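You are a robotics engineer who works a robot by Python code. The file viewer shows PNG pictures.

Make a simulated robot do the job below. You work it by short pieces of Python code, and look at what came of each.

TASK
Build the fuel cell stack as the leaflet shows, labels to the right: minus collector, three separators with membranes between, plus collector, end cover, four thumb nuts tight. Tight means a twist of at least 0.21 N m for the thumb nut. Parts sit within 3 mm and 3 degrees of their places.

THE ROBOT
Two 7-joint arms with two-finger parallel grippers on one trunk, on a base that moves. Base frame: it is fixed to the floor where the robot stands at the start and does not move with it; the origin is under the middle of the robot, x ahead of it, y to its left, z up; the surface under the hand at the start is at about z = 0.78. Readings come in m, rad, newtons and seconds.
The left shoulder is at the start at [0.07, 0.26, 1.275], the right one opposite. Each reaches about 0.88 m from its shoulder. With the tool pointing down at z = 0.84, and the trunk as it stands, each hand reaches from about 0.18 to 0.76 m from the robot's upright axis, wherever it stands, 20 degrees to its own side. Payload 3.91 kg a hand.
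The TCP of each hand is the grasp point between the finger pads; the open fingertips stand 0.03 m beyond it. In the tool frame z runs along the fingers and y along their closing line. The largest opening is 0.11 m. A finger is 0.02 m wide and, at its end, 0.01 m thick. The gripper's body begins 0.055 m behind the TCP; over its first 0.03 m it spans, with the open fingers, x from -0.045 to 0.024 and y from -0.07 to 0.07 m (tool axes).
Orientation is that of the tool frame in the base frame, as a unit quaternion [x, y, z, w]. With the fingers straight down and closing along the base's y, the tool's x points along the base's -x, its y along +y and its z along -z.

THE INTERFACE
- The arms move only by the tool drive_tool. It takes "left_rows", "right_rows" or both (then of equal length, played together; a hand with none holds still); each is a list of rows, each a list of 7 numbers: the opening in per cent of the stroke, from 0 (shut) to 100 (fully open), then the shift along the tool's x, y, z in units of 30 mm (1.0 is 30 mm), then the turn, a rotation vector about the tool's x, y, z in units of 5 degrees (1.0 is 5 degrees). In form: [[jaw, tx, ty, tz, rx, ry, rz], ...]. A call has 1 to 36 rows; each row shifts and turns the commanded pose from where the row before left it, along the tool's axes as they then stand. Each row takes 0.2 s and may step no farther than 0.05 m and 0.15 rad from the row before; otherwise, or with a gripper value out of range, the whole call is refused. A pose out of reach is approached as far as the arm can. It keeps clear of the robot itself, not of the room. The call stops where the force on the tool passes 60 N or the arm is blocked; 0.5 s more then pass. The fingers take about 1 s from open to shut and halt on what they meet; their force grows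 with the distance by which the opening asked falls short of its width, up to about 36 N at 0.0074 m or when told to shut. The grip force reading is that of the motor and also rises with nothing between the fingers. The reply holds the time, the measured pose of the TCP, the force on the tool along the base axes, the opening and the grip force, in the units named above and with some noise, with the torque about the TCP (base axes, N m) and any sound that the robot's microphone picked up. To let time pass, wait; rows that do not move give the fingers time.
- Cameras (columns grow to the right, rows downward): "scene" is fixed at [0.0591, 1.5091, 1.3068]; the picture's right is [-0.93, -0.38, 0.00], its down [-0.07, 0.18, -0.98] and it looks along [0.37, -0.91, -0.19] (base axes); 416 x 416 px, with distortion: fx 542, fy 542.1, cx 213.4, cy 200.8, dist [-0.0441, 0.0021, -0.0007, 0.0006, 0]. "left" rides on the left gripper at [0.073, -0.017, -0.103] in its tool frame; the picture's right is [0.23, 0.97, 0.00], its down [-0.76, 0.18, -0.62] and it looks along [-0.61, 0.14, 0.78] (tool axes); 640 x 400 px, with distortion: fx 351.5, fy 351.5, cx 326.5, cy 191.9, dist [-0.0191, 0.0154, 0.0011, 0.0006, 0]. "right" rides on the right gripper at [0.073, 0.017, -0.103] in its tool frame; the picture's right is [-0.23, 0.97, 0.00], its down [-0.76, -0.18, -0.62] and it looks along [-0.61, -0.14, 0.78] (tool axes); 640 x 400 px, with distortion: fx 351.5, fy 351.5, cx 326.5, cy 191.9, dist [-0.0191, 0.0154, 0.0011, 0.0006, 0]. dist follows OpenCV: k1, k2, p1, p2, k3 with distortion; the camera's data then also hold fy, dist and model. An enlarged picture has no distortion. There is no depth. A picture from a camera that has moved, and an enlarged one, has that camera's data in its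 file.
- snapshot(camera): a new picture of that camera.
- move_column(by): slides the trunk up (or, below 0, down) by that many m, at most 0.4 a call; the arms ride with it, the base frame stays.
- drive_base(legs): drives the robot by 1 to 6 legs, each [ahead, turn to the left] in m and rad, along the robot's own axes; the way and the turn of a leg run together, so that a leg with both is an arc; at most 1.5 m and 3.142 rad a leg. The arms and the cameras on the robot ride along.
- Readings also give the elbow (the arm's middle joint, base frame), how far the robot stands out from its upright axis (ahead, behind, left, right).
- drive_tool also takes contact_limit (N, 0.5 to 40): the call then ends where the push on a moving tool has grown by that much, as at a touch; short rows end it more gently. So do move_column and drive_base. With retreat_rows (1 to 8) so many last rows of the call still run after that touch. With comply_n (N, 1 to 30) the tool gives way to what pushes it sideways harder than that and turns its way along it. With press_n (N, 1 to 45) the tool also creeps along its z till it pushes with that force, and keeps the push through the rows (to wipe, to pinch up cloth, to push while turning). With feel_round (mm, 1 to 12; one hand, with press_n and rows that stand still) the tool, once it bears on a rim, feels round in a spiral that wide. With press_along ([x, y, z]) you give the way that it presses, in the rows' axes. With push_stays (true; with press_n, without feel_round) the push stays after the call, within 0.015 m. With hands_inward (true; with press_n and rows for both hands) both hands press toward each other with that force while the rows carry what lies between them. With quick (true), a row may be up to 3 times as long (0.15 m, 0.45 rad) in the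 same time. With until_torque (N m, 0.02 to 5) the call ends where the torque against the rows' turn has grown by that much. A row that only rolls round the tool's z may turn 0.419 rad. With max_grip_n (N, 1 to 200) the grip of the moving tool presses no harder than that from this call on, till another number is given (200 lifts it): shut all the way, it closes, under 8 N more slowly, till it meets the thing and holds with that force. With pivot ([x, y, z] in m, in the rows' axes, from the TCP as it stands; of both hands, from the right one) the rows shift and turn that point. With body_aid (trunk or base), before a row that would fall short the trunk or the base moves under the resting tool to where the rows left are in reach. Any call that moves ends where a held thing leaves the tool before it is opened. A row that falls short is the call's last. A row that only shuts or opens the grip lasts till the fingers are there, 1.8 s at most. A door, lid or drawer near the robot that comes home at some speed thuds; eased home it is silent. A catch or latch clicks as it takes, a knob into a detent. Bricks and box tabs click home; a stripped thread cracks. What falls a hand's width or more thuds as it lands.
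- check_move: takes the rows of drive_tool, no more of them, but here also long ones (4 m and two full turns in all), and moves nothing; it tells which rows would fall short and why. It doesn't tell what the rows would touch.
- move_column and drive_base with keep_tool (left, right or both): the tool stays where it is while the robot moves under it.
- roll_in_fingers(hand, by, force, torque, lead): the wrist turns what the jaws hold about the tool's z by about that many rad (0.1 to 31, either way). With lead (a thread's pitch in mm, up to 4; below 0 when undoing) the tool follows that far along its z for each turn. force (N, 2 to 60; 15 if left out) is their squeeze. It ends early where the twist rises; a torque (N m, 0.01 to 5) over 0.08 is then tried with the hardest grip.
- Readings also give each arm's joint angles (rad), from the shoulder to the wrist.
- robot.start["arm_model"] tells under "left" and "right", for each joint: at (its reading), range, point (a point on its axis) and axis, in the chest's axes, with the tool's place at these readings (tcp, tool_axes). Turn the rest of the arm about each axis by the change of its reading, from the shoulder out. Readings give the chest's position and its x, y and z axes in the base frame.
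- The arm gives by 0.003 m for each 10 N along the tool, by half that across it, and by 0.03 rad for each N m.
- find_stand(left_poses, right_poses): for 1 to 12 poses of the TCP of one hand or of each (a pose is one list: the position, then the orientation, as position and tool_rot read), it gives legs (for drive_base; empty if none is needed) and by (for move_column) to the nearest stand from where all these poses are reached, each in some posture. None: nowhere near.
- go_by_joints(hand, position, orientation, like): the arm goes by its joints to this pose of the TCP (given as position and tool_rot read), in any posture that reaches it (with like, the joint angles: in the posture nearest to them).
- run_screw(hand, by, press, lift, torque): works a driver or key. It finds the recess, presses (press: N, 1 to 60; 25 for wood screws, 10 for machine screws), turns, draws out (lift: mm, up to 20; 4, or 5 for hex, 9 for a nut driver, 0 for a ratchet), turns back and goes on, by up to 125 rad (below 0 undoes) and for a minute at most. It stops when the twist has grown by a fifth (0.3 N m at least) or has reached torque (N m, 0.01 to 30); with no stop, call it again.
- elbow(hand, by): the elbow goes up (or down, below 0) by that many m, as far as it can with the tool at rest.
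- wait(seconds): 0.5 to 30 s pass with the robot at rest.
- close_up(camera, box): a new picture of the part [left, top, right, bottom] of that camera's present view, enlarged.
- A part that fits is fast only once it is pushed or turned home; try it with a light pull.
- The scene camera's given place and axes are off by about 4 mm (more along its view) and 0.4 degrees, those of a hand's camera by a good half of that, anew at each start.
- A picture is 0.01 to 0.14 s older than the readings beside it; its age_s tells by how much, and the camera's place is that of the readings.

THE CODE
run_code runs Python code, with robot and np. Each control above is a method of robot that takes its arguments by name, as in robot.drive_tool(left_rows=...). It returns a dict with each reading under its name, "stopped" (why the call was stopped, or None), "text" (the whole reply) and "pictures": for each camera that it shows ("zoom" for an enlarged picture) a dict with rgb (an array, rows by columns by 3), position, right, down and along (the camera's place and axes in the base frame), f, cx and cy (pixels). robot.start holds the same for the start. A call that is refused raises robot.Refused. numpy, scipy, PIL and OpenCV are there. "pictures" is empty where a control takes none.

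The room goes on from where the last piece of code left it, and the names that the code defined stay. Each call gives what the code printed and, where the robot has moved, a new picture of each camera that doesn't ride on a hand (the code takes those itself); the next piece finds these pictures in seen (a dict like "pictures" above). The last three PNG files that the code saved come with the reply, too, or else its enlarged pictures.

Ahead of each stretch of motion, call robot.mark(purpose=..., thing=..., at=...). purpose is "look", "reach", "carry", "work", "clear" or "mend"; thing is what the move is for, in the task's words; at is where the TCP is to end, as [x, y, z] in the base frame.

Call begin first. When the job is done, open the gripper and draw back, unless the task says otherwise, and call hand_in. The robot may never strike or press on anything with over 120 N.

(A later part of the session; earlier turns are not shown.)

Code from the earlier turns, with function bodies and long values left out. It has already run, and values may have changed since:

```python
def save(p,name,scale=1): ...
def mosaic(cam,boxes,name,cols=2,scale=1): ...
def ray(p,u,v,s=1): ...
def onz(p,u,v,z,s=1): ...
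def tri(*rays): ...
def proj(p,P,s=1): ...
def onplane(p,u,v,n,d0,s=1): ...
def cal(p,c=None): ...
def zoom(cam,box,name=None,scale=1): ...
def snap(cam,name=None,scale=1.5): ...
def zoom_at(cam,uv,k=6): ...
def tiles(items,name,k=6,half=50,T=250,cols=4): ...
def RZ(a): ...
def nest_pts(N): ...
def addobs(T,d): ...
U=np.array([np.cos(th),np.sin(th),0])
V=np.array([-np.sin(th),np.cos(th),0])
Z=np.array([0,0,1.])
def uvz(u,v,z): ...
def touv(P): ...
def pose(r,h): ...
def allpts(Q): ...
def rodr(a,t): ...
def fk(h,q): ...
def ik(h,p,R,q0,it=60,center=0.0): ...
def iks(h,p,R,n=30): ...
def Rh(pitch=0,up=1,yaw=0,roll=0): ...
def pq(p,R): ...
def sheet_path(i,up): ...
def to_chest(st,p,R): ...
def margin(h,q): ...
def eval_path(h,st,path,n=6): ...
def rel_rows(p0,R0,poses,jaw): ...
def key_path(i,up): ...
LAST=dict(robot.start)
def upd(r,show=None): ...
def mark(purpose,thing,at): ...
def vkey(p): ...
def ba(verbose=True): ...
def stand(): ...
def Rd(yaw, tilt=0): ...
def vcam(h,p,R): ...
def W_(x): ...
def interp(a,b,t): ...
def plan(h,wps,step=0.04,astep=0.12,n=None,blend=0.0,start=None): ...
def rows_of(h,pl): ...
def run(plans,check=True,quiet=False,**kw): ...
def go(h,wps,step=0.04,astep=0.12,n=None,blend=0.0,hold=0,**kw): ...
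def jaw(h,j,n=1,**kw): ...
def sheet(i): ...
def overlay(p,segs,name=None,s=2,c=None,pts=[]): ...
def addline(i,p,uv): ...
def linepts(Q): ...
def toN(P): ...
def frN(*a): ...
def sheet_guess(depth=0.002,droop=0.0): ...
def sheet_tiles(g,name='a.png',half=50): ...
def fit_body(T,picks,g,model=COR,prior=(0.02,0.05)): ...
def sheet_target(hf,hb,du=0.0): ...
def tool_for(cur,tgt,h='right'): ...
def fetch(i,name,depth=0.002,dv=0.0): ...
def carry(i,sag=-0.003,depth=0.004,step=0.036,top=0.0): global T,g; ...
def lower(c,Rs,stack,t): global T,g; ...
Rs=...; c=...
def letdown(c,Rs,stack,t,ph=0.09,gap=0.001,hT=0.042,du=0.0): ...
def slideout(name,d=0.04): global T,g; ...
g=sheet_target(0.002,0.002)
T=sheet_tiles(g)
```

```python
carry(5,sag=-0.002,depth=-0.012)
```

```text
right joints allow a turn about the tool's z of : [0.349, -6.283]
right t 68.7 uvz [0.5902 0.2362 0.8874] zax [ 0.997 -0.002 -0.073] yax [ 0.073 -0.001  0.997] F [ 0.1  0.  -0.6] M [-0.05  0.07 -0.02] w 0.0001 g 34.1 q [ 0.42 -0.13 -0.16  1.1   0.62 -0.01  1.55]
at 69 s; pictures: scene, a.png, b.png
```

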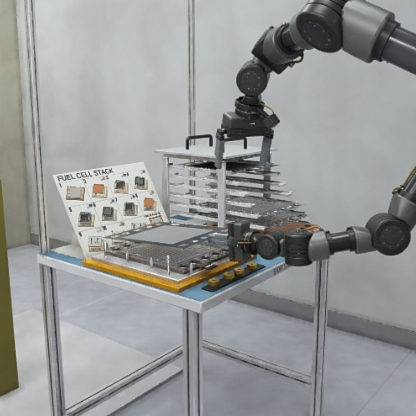

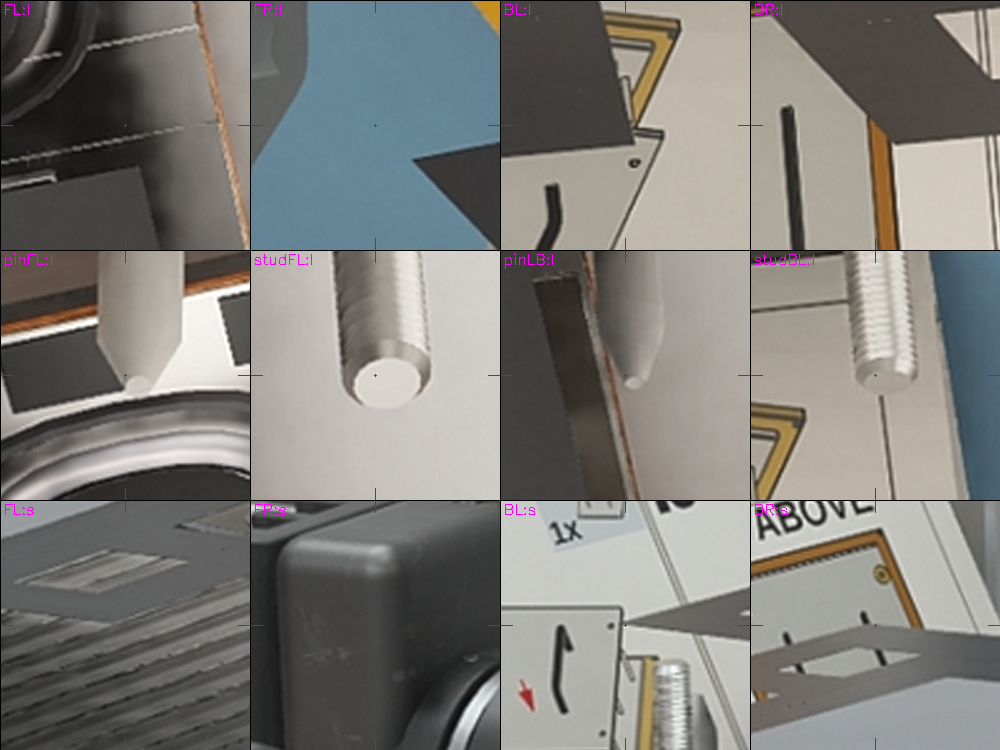

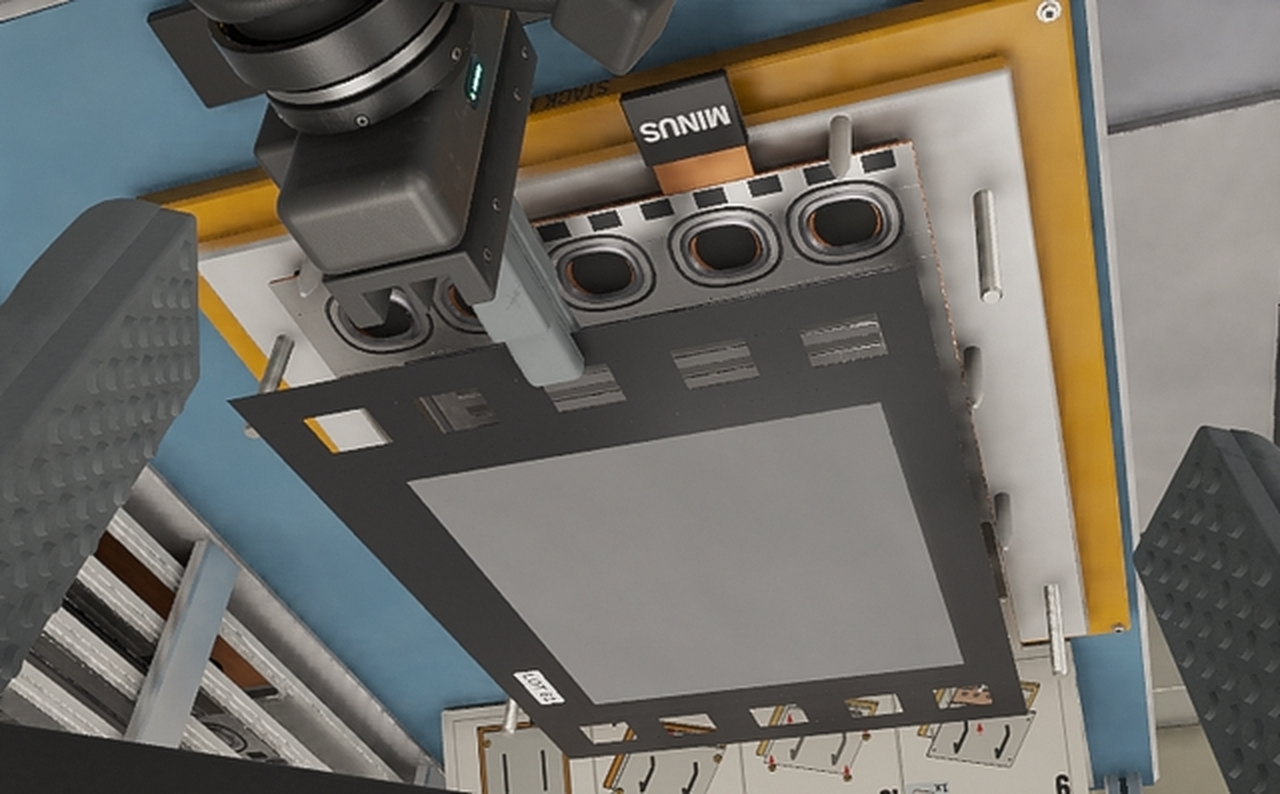

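```python
c,Rs=fit_body(T,{'FL:l':(139,167),'FR:l':(411,160),'BL:l':(636,143),'BR:l':(895,145),'pinFL:l':(138,385),'studFL:l':(387,383),'pinLB:l':(634,382),'studBL:l':(884,381),'FL:s':(115,625),'BL:s':(618,623),'BR:s':(868,624)},g)
lower(c,Rs,0.003,0.0005)
```

```text
centre mm [ 0.2  0.2 54.9] roll,pitch,yaw [0.0006 0.074  0.0016]
{'FL': [-169.5, 135.0, 67.5], 'FR': [-169.1, -135.0, 67.4], 'BL': [169.5, 135.5, 42.4], 'BR': [170.0, -134.5, 42.2]}
front mid in tool [-0.5371 -0.2357 15.2032] [ 0.0013 -0.0002 -0.    ]
   right joints allow a turn about the tool's z of : [0.349, -6.283]
right t 70.2 uvz [0.5909 0.2351 0.8651] zax [ 0.993 -0.004 -0.117] yax [0.117 0.004 0.993] F [-0.4 -0.6 -0.3] M [ 0.03 -0.03 -0.02] w 0.0001 g 33.8 q [ 0.42 -0.14 -0.14  1.04  0.6  -0.01  1.57]
at 70 s; pictures: scene, a.png
```

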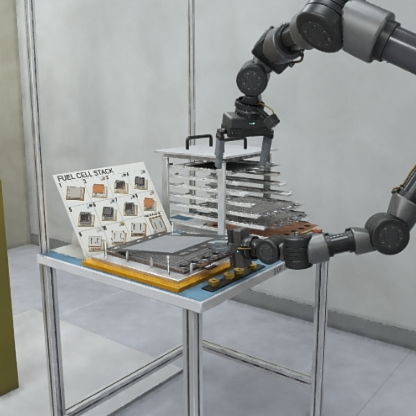

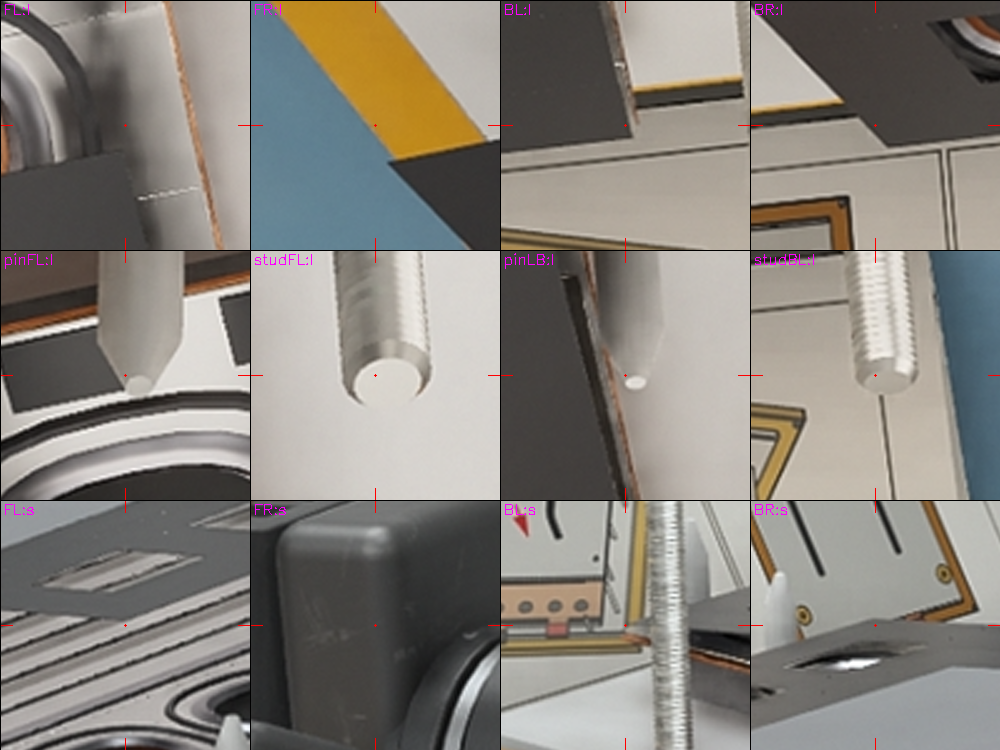

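```python
c,Rs=fit_body(T,{'FL:l':(122,152),'FR:l':(387,162),'BL:l':(634,137),'BR:l':(888,147),'pinFL:l':(139,385),'studFL:l':(388,383),'pinLB:l':(636,382),'studBL:l':(885,381),'FL:s':(124,619),'BR:s':(875,619)},g)
letdown(c,Rs,0.003,0.0005,ph=0.07,gap=0.0003,hT=0.044)
g=sheet_target(0.0145,0.0035);T=sheet_tiles(g)
```

```text
res BR:s [-0.5221 -0.0958]
centre mm [ 0.1 -1.  24.5] roll,pitch,yaw [-0.0037  0.1186  0.0012]
{'FL': [-169.0, 133.8, 44.2], 'FR': [-168.5, -136.2, 45.1], 'BL': [168.7, 134.2, 3.9], 'BR': [169.1, -135.8, 4.9]}
edge height 0.014198845036535589 w 0.05960230992692882 move [ 0.7627  1.2019 -1.4374]
   left_mean force : [0.18, 0.04, 0.49]
   right_mean force : [0.11, 0.27, -0.25]
   right joints allow a turn about the tool's z of : [0.349, -6.283]
right t 71.9 uvz [0.5929 0.2368 0.865 ] zax [ 0.997 -0.002 -0.071] yax [ 0.071 -0.007  0.997] F [-0.4 -0.6 -0.1] M [0.   0.02 0.01] w 0.0598 g 0.0 q [ 0.44 -0.14 -0.14  0.99  0.6   0.07  1.59]
at 72 s; pictures: scene, b.png, a.png
```

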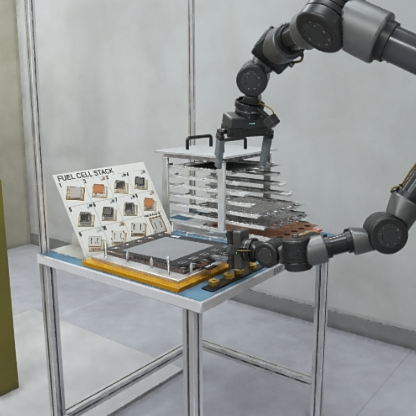

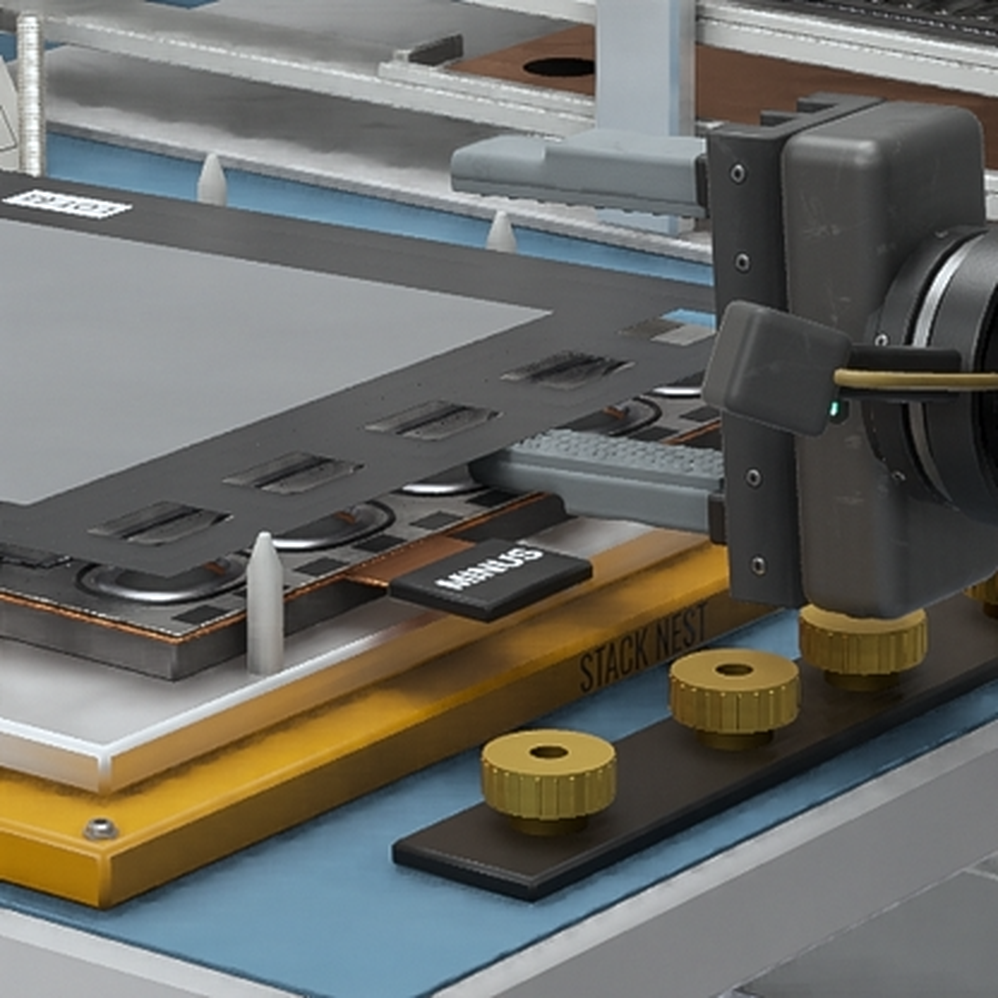

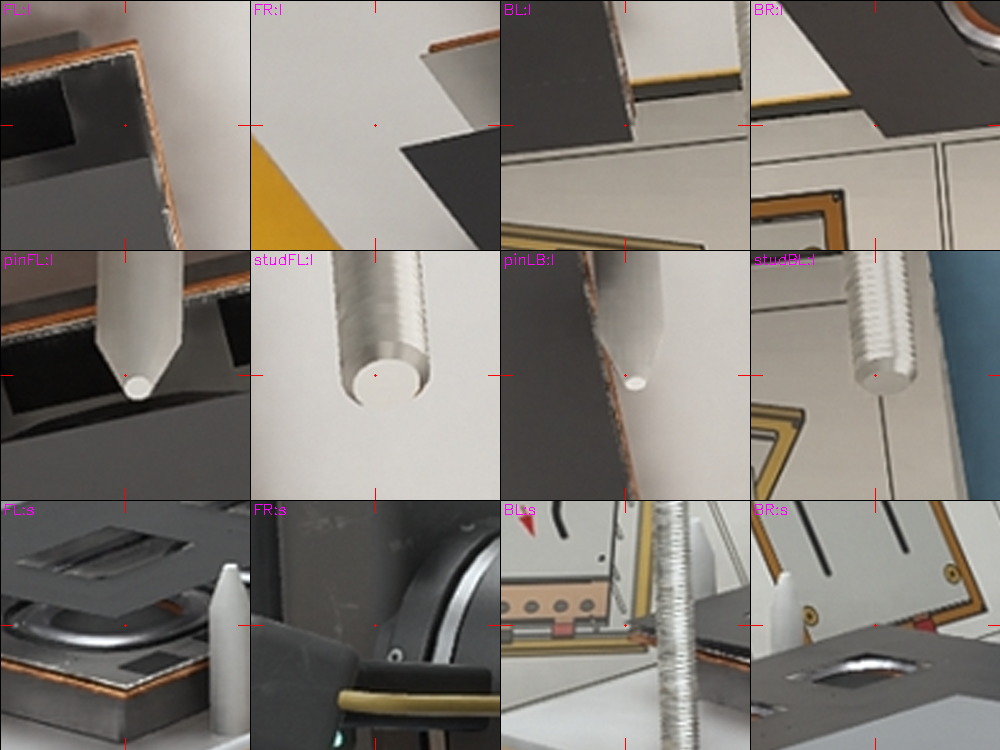

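```python
c,Rs=fit_body(T,{'FL:l':(147,157),'FR:l':(400,150),'BL:l':(634,139),'BR:l':(885,138),'pinFL:l':(138,387),'studFL:l':(387,385),'pinLB:l':(636,383),'studBL:l':(884,381),'FL:s':(113,618),'BR:s':(876,621)},g)
p,R=pose(LAST,'right')
go('right',[(p-Z*0.004-U*0.001,R)],n=4,contact_limit=2.0)
T=sheet_tiles(g);zoom('scene',[170,225,250,295],'b.png',2.4);
```

```text
centre mm [1.1 0.2 9.9] roll,pitch,yaw [-0.0024  0.0355 -0.0047]
{'FL': [-168.2, 136.0, 15.7], 'FR': [-169.4, -134.0, 16.3], 'BL': [171.6, 134.4, 3.6], 'BR': [170.3, -135.6, 4.2]}
STOPPED: stopped in row 4 (right hand): the force on the tool changed by as much as was asked; the commanded pose now lies on the row's line, as far along as the tool got
   right joints allow a turn about the tool's z of : [0.349, -6.283]
   stopped in row 4 (right hand) : the force on the tool changed by as much as was asked; the commanded pose now lies on the row's line, as far along as the tool got
right t 73.2 uvz [0.5933 0.2365 0.8642] zax [ 0.998 -0.002 -0.069] yax [ 0.069 -0.005  0.998] F [1.2 0.3 0.3] M [ 0.01 -0.08  0.01] w 0.0598 g 0.1 q [ 0.44 -0.14 -0.14  0.99  0.6   0.07  1.59]
at 73 s; pictures: scene, a.png, b.png
```

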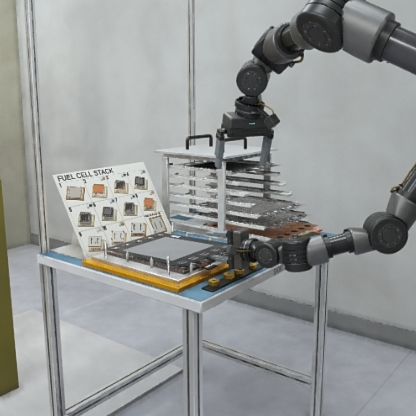

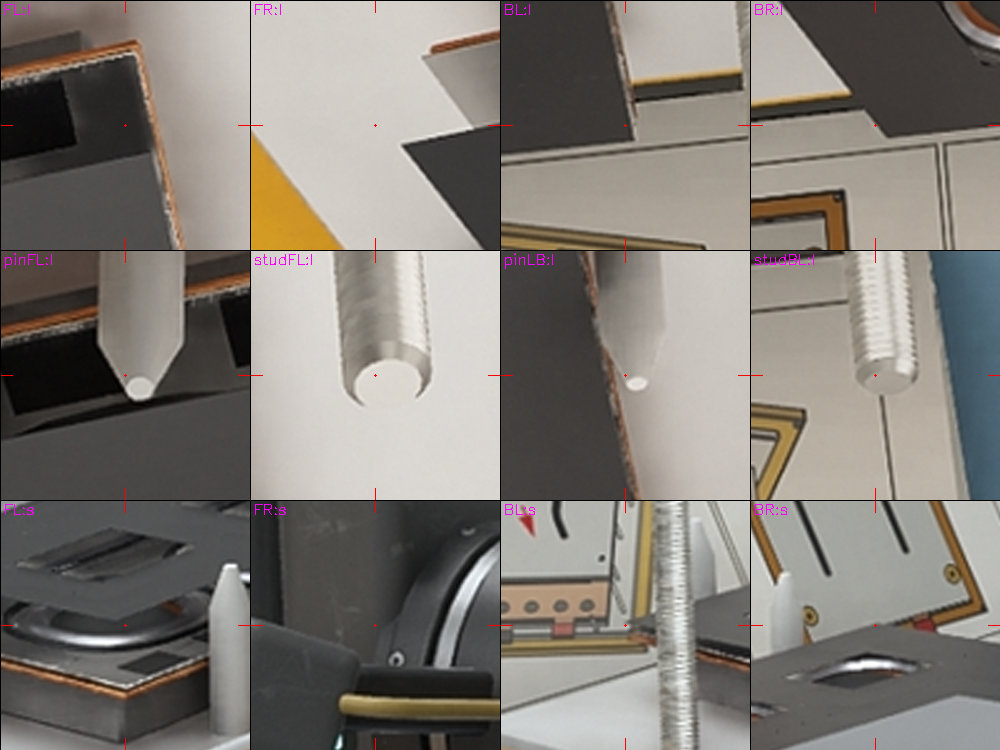

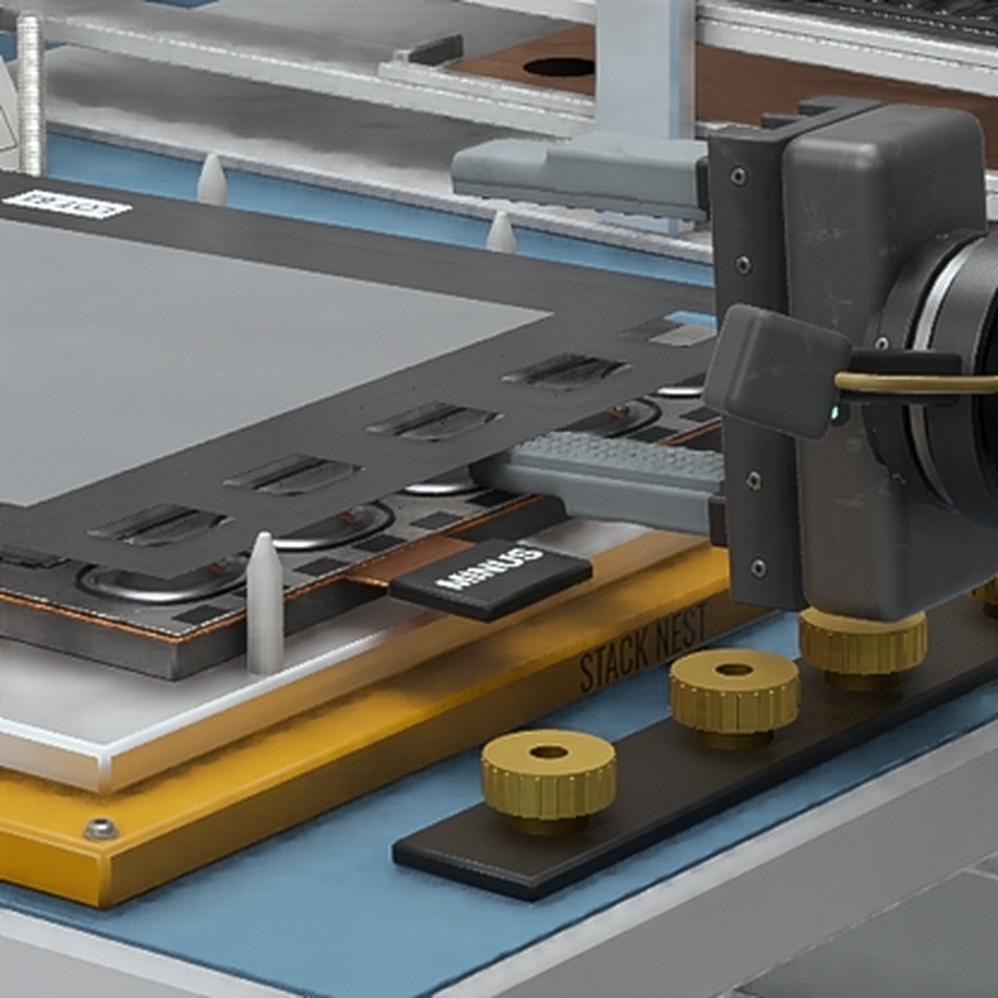

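```python
slideout('first membrane',0.028)
g=sheet_target(0.0035,0.0035);T=sheet_tiles(g)
```

```text
right joints allow a turn about the tool's z of : [0.0, -6.283]
right t 74.4 uvz [0.5644 0.2365 0.8645] zax [ 0.997 -0.002 -0.071] yax [ 0.071 -0.007  0.997] F [-0.   1.2 -0.2] M [-0.01 -0.02 -0.02] w 0.06 g 0.0 q [ 0.36 -0.15 -0.16  1.11  0.62  0.04  1.55]
at 74 s; pictures: scene, b.png, c.png, a.png
```

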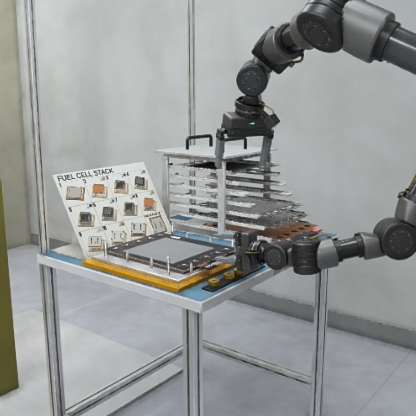

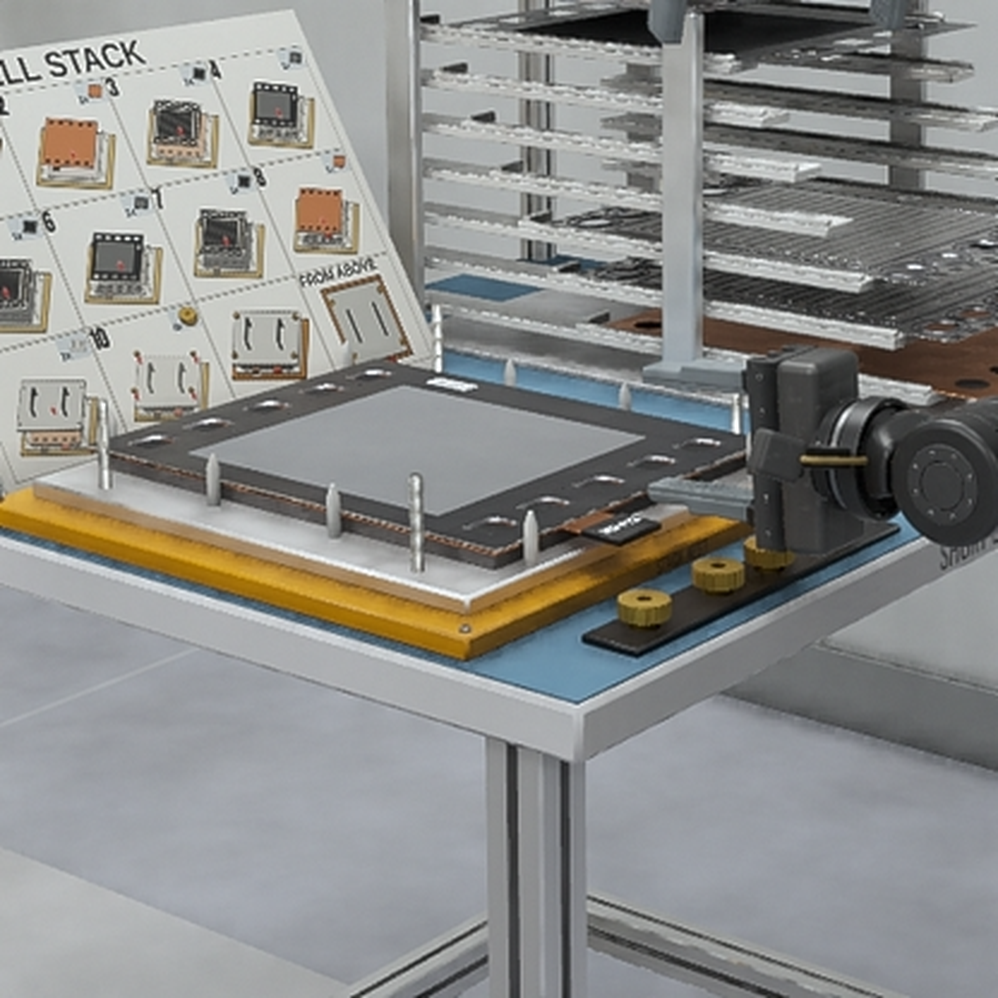

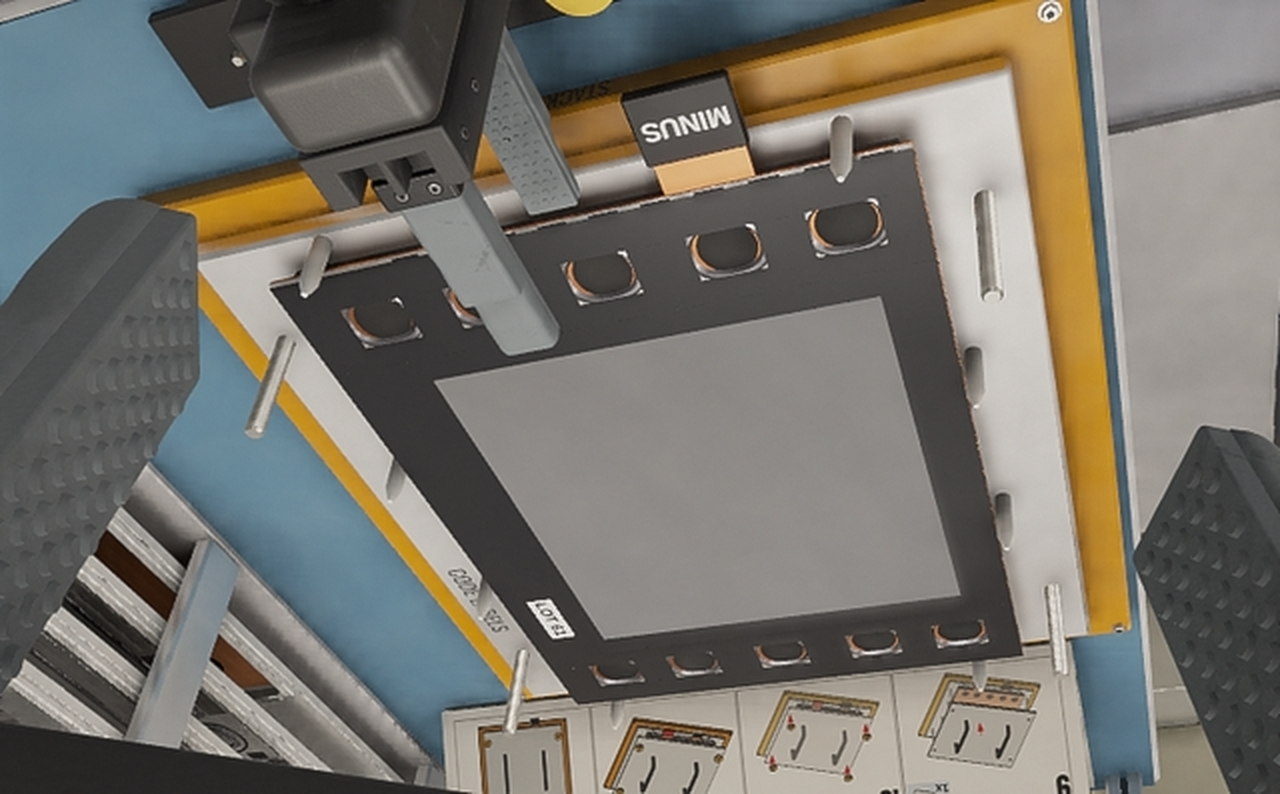

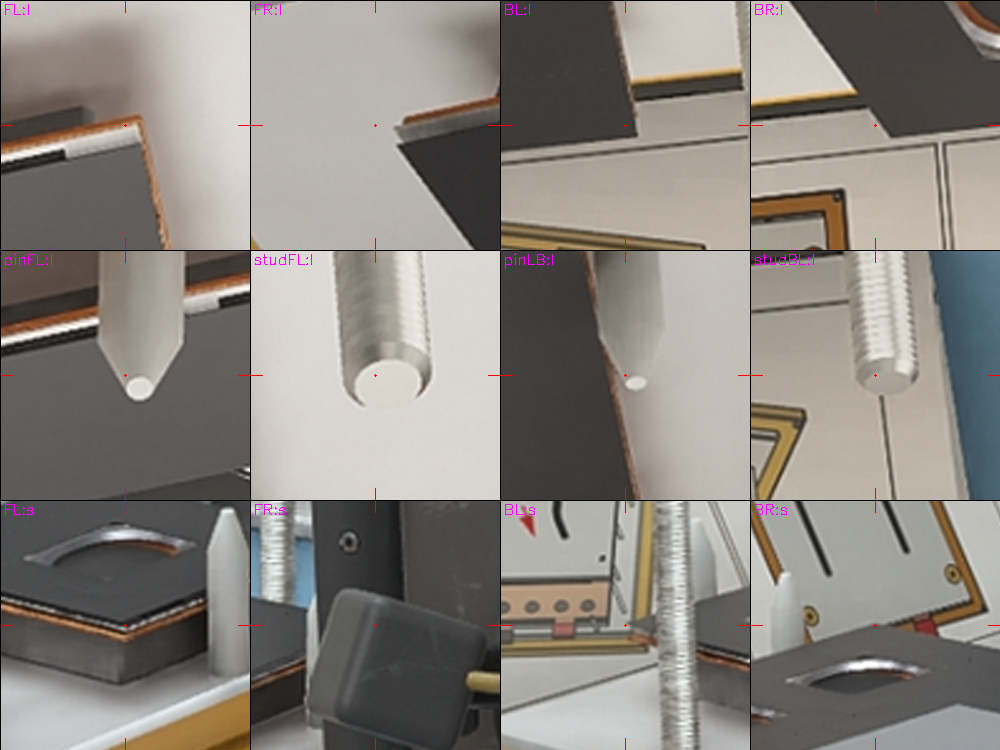

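```python
c,Rs=fit_body(T,{'FL:l':(141,141),'FR:l':(396,146),'BL:l':(638,136),'BR:l':(891,138),'pinFL:l':(139,388),'studFL:l':(388,385),'pinLB:l':(636,383),'studBL:l':(885,381),'FL:s':(123,622),'BR:s':(876,621)},g)
fetch(2,'second separator',depth=-0.005)
```

```text
centre mm [0.  0.3 4.4] roll,pitch,yaw [-0.002   0.0004 -0.0007]
{'FL': [-169.9, 135.4, 4.2], 'FR': [-170.1, -134.6, 4.7], 'BL': [170.1, 135.2, 4.0], 'BR': [169.9, -134.8, 4.6]}
   right joints allow a turn about the tool's z of : [2.793, -6.283]
right t 78.1 uvz [ 0.6016 -0.2249  0.8879] zax [ 1.    -0.007  0.004] yax [-0.004  0.005  1.   ] F [-0.6  0.3 -0.5] M [-0.02 -0.03 -0.02] w 0.0217 g 0.1 q [0.02 0.6  0.19 1.18 0.14 0.14 2.18]
   left_mean force : [-0.09, 0.0, 0.45]
   right_mean force : [0.01, -0.13, -0.24]
   right joints allow a turn about the tool's z of : [2.793, -6.283]
right t 79.1 uvz [ 0.6016 -0.2244  0.8878] zax [ 1.    -0.007 -0.   ] yax [0.    0.005 1.   ] F [ 0.  -0.1 -0.8] M [0.08 0.1  0.  ] w 0.0016 g 35.9 q [0.02 0.6  0.19 1.18 0.14 0.14 2.18]
   left_mean force : [0.26, -0.09, 0.09]
   right_mean force : [-0.1, -0.13, -1.41]
   right joints allow a turn about the tool's z of : [2.618, -6.109]
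right t 80.3 uvz [ 0.5857 -0.2293  0.8996] zax [1.    0.001 0.003] yax [-0.003  0.003  1.   ] F [-1.  -0.5 -1.4] M [0.03 0.27 0.02] w 0.0016 g 36.5 q [-0.06  0.61  0.23  1.28  0.14  0.1   2.2 ]
at 80 s; pictures: scene, a.png, b.png
```

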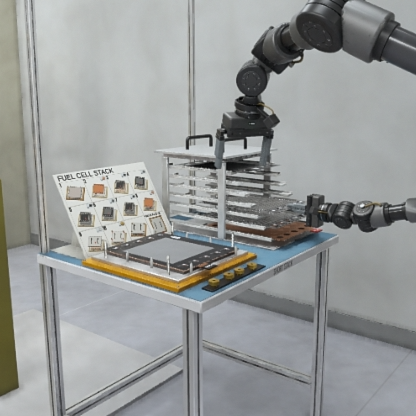

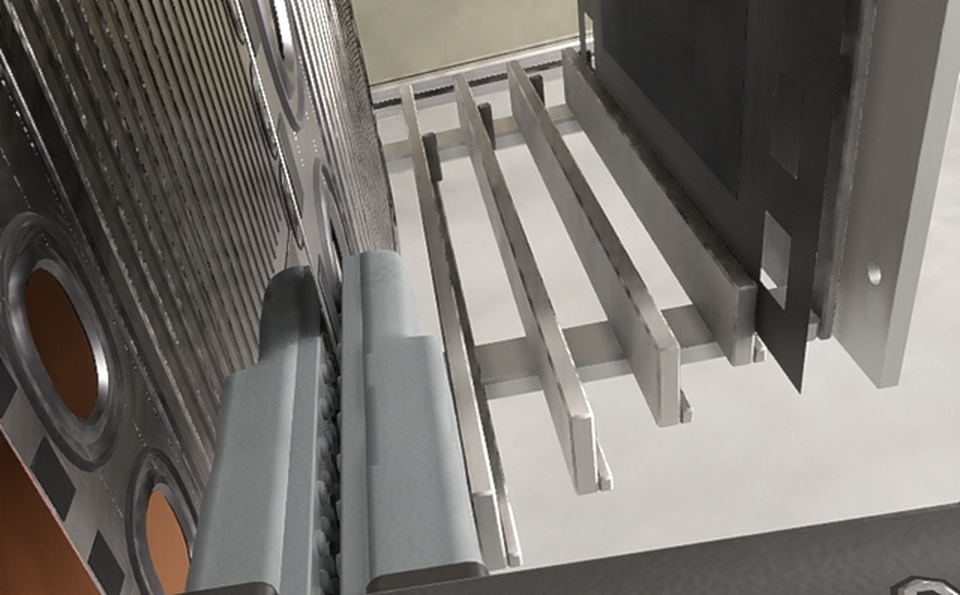

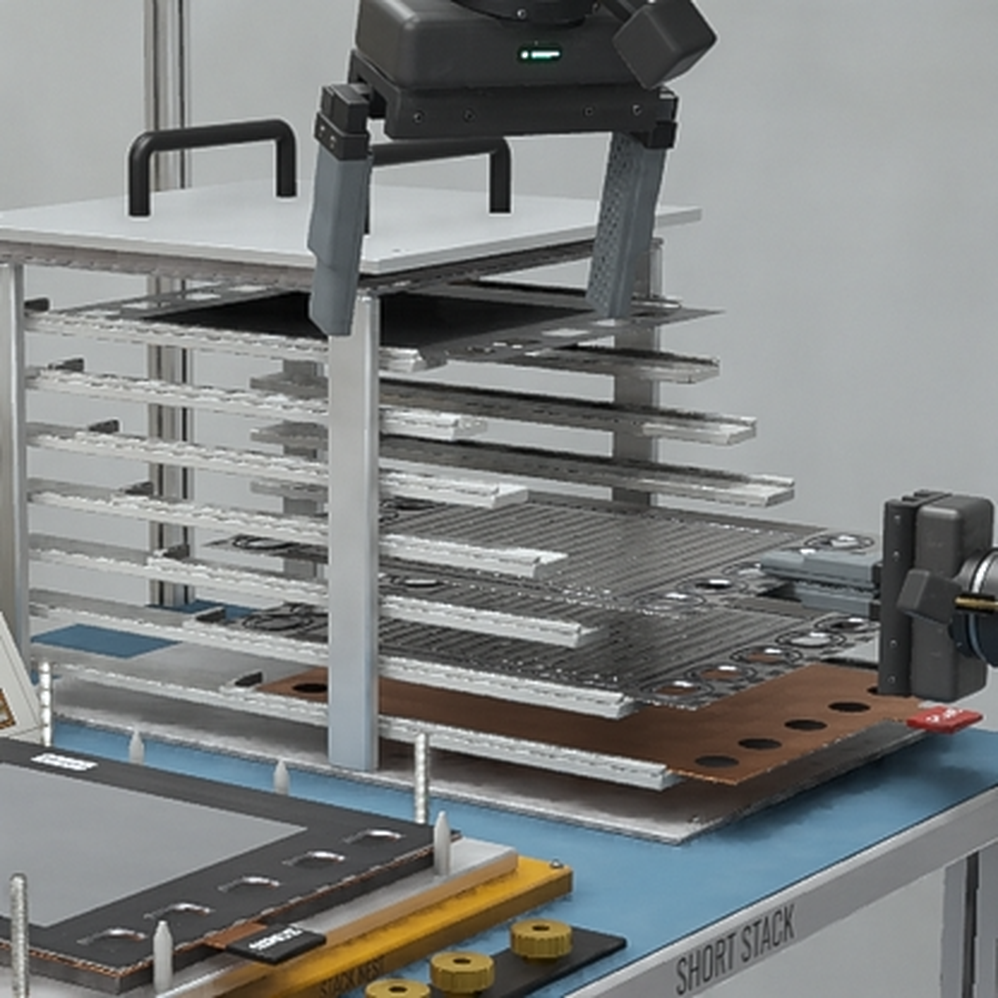

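```python
carry(2,sag=-0.004,depth=-0.007,top=0.002)
```

```text
right joints allow a turn about the tool's z of : [0.524, -6.283]
right t 86.7 uvz [0.6017 0.2364 0.893 ] zax [ 0.997 -0.007 -0.074] yax [ 0.074 -0.004  0.997] F [ 0.5 -0.7 -1.6] M [-0.02  0.23 -0.02] w 0.0016 g 36.0 q [ 0.45 -0.11 -0.19  1.07  0.64 -0.03  1.59]
at 87 s; pictures: scene, a.png, b.png
```

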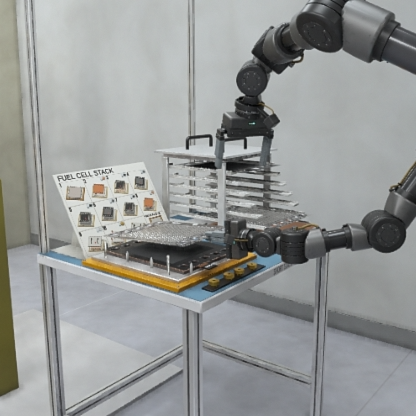

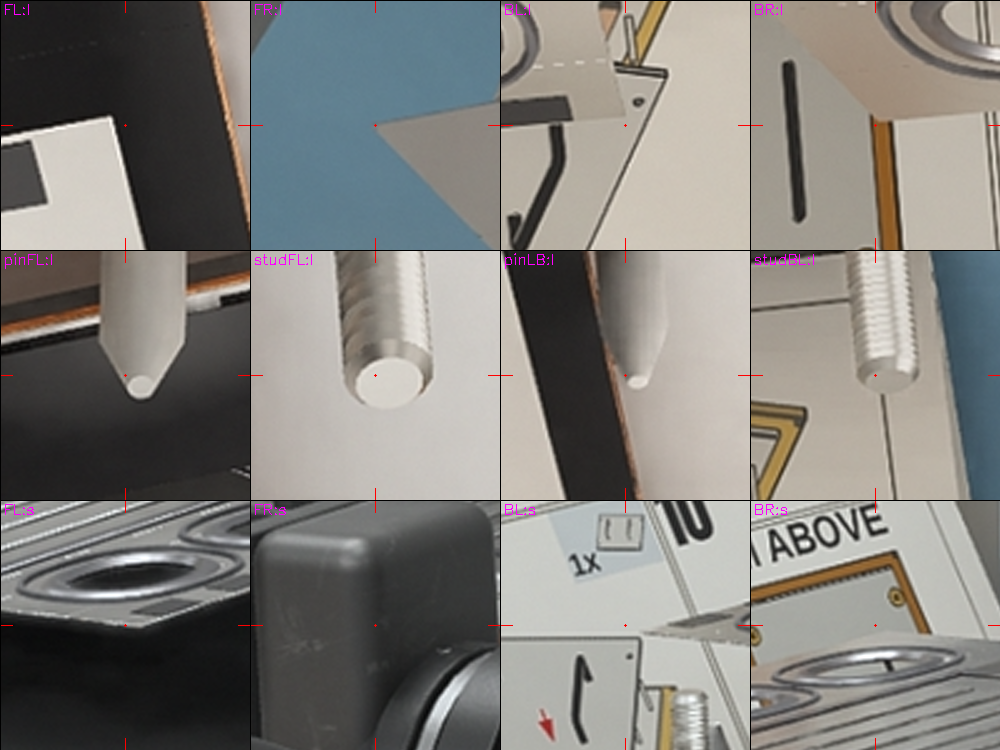

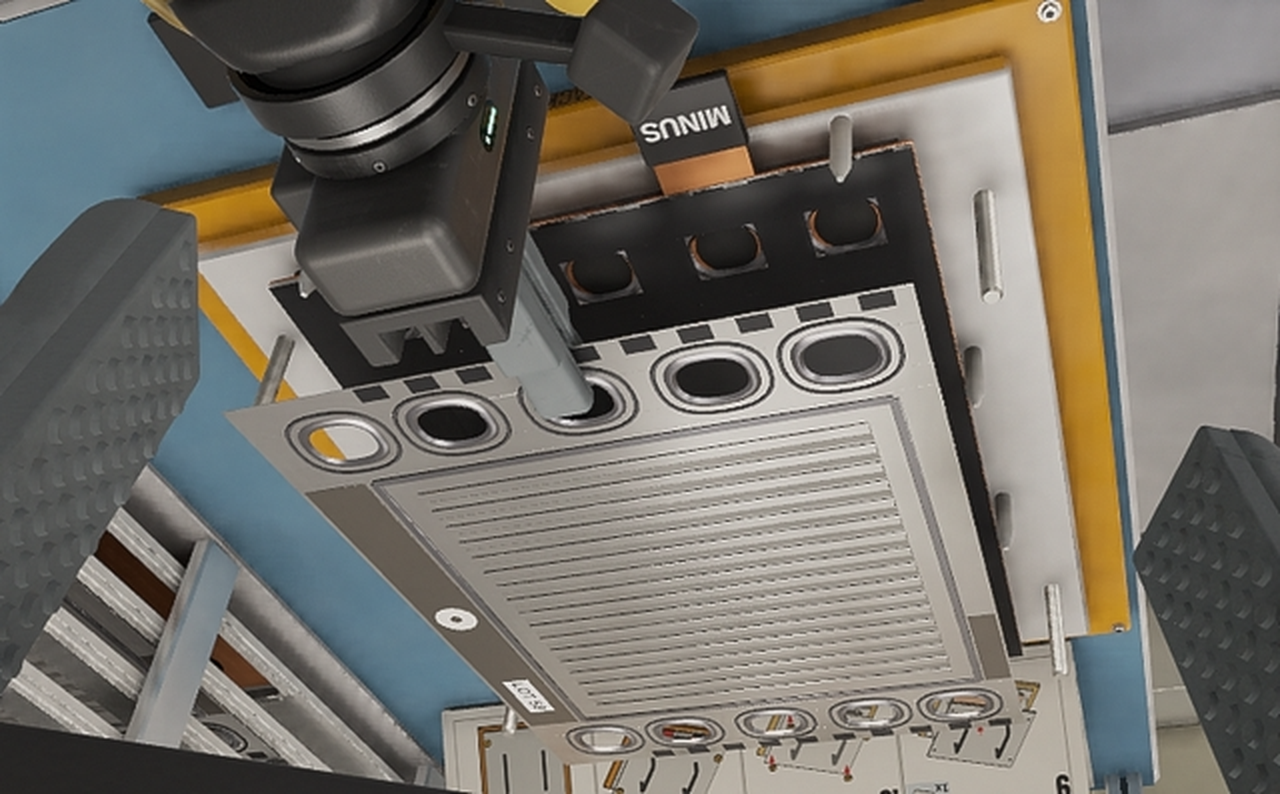

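```python
c,Rs=fit_body(T,{'FL:l':(111,116),'FR:l':(375,125),'BL:l':(626,115),'BR:l':(877,121),'pinFL:l':(141,387),'studFL:l':(389,383),'pinLB:l':(637,382),'studBL:l':(887,380),'FL:s':(140,626),'BL:s':(644,632),'BR:s':(888,632)},g)
lower(c,Rs,0.004,0.002)
```

```text
res BL:s [-1.0411 -0.0604]
centre mm [ 1.2 -1.7 59.7] roll,pitch,yaw [ 0.0036  0.0816 -0.0031]
{'FL': [-167.8, 133.9, 74.0], 'FR': [-168.7, -136.1, 73.0], 'BL': [171.1, 132.8, 46.3], 'BR': [170.2, -137.2, 45.3]}
front mid in tool [-1.8371 -0.5145  4.7951] [0.0075 0.0001 0.0002]
   right joints allow a turn about the tool's z of : [0.524, -6.283]
right t 88.7 uvz [0.5973 0.2367 0.8634] zax [ 0.995 -0.007 -0.103] yax [0.103 0.002 0.995] F [-0.2  0.  -2.6] M [-0.01  0.24  0.  ] w 0.0016 g 35.0 q [ 0.46 -0.13 -0.17  0.98  0.62  0.02  1.61]
at 89 s; pictures: scene, a.png
```

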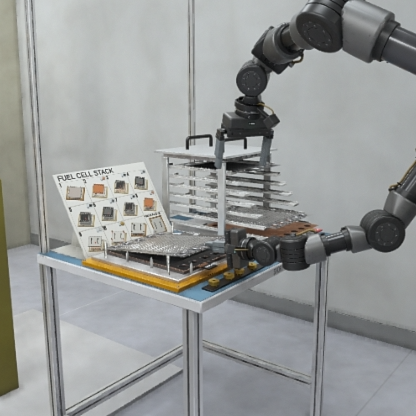

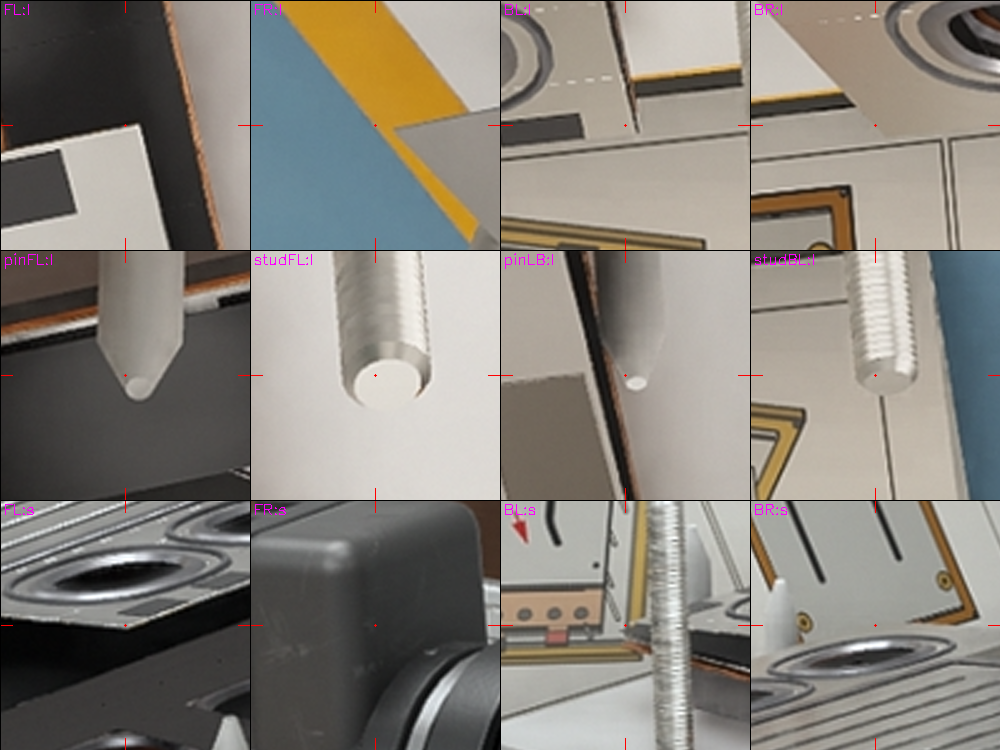

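```python
c,Rs=fit_body(T,{'FL:l':(139,124),'FR:l':(393,130),'BL:l':(635,133),'BR:l':(886,139),'pinFL:l':(138,388),'studFL:l':(387,385),'pinLB:l':(636,383),'studBL:l':(885,381),'FL:s':(129,627),'BR:s':(880,620)},g)
letdown(c,Rs,0.004,0.002,ph=0.045,gap=0.0003,hT=0.044)
g=sheet_target(0.017,0.005);T=sheet_tiles(g)
```

```text
centre mm [-2.4  0.2 25.4] roll,pitch,yaw [-0.0023  0.1102 -0.0012]
{'FL': [-171.2, 135.4, 43.8], 'FR': [-171.5, -134.6, 44.4], 'BL': [166.7, 135.0, 6.4], 'BR': [166.5, -135.0, 7.0]}
edge height 0.015286317607646696 w 0.0574273647847066 move [ 2.5978 -0.4191 -0.5221]
   left_mean force : [-0.02, 0.07, 0.07]
   right_mean force : [-0.85, 0.27, 0.53]
   right joints allow a turn about the tool's z of : [0.698, -6.283]
right t 91.2 uvz [0.6001 0.2372 0.8633] zax [ 0.999 -0.005 -0.048] yax [ 0.048 -0.005  0.999] F [-2.1  1.2  1.6] M [ 0.02 -0.01  0.02] w 0.0575 g 0.1 q [ 0.47 -0.13 -0.16  0.91  0.62  0.12  1.65]
at 91 s; pictures: scene, b.png, a.png
```

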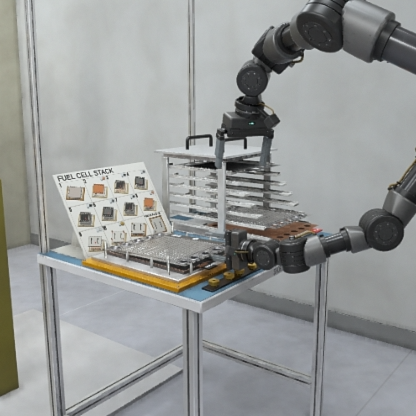

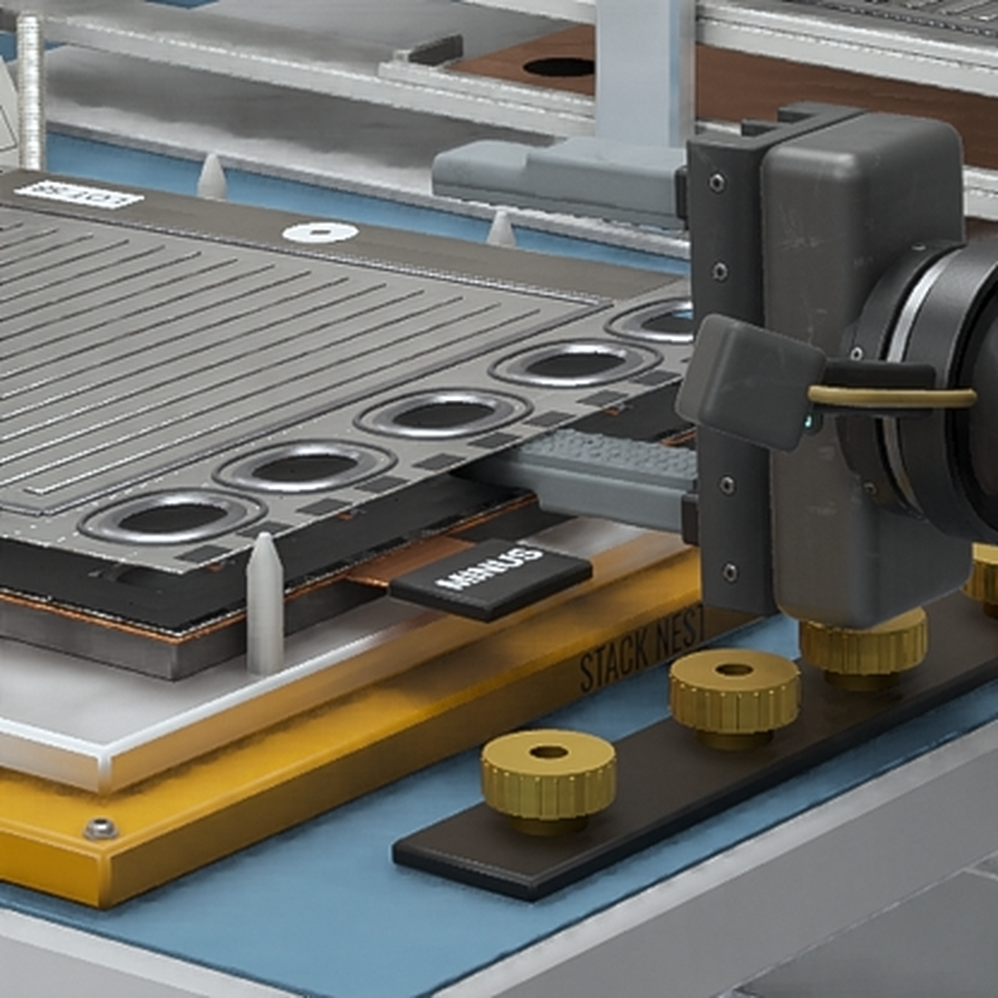

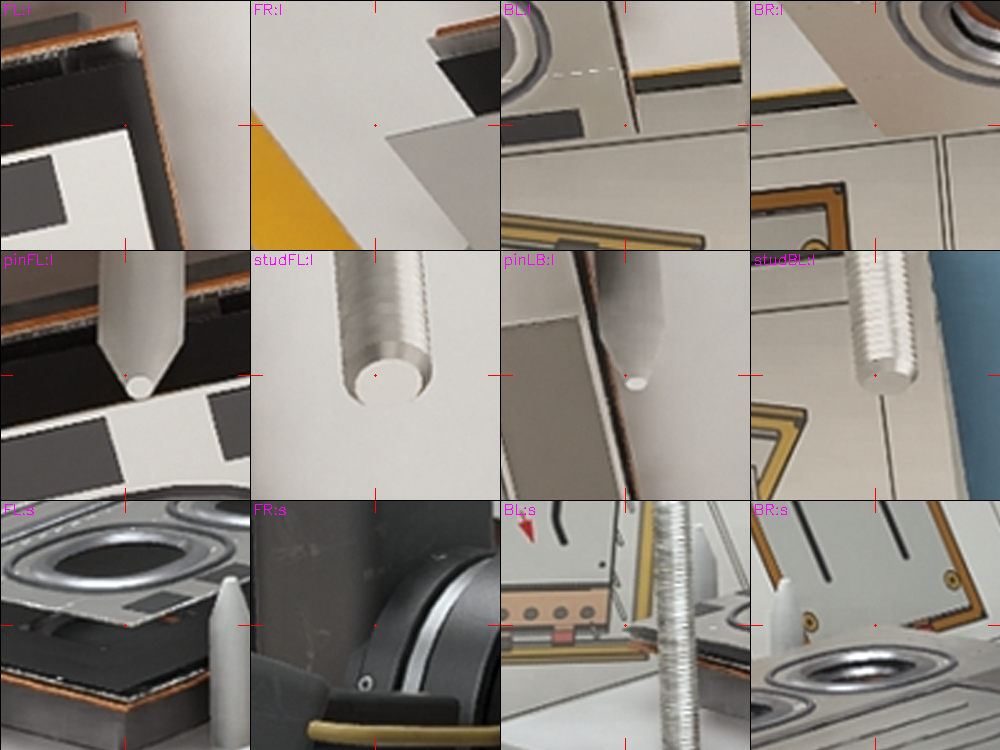

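```python
c,Rs=fit_body(T,{'FL:l':(127,129),'FR:l':(385,138),'BL:l':(634,132),'BR:l':(885,137),'pinFL:l':(139,387),'studFL:l':(388,384),'pinLB:l':(636,383),'studBL:l':(885,381),'FL:s':(133,627),'BR:s':(880,622)},g)
slideout('second separator',0.035)
g=sheet_target(0.005,0.005);T=sheet_tiles(g)
```

```text
centre mm [-1.  -0.6 11.3] roll,pitch,yaw [-0.0016  0.0332  0.001 ]
{'FL': [-171.1, 134.2, 16.8], 'FR': [-170.8, -135.8, 17.2], 'BL': [168.8, 134.6, 5.4], 'BR': [169.0, -135.4, 5.9]}
   right joints allow a turn about the tool's z of : [0.175, -6.283]
right t 92.6 uvz [0.5665 0.2349 0.8632] zax [ 0.999 -0.006 -0.047] yax [ 0.047 -0.002  0.999] F [ 0.6  0.2 -0.2] M [0.   0.03 0.  ] w 0.0577 g 0.1 q [ 0.36 -0.14 -0.2   1.08  0.65  0.07  1.59]
at 93 s; pictures: scene, b.png, c.png, a.png
```

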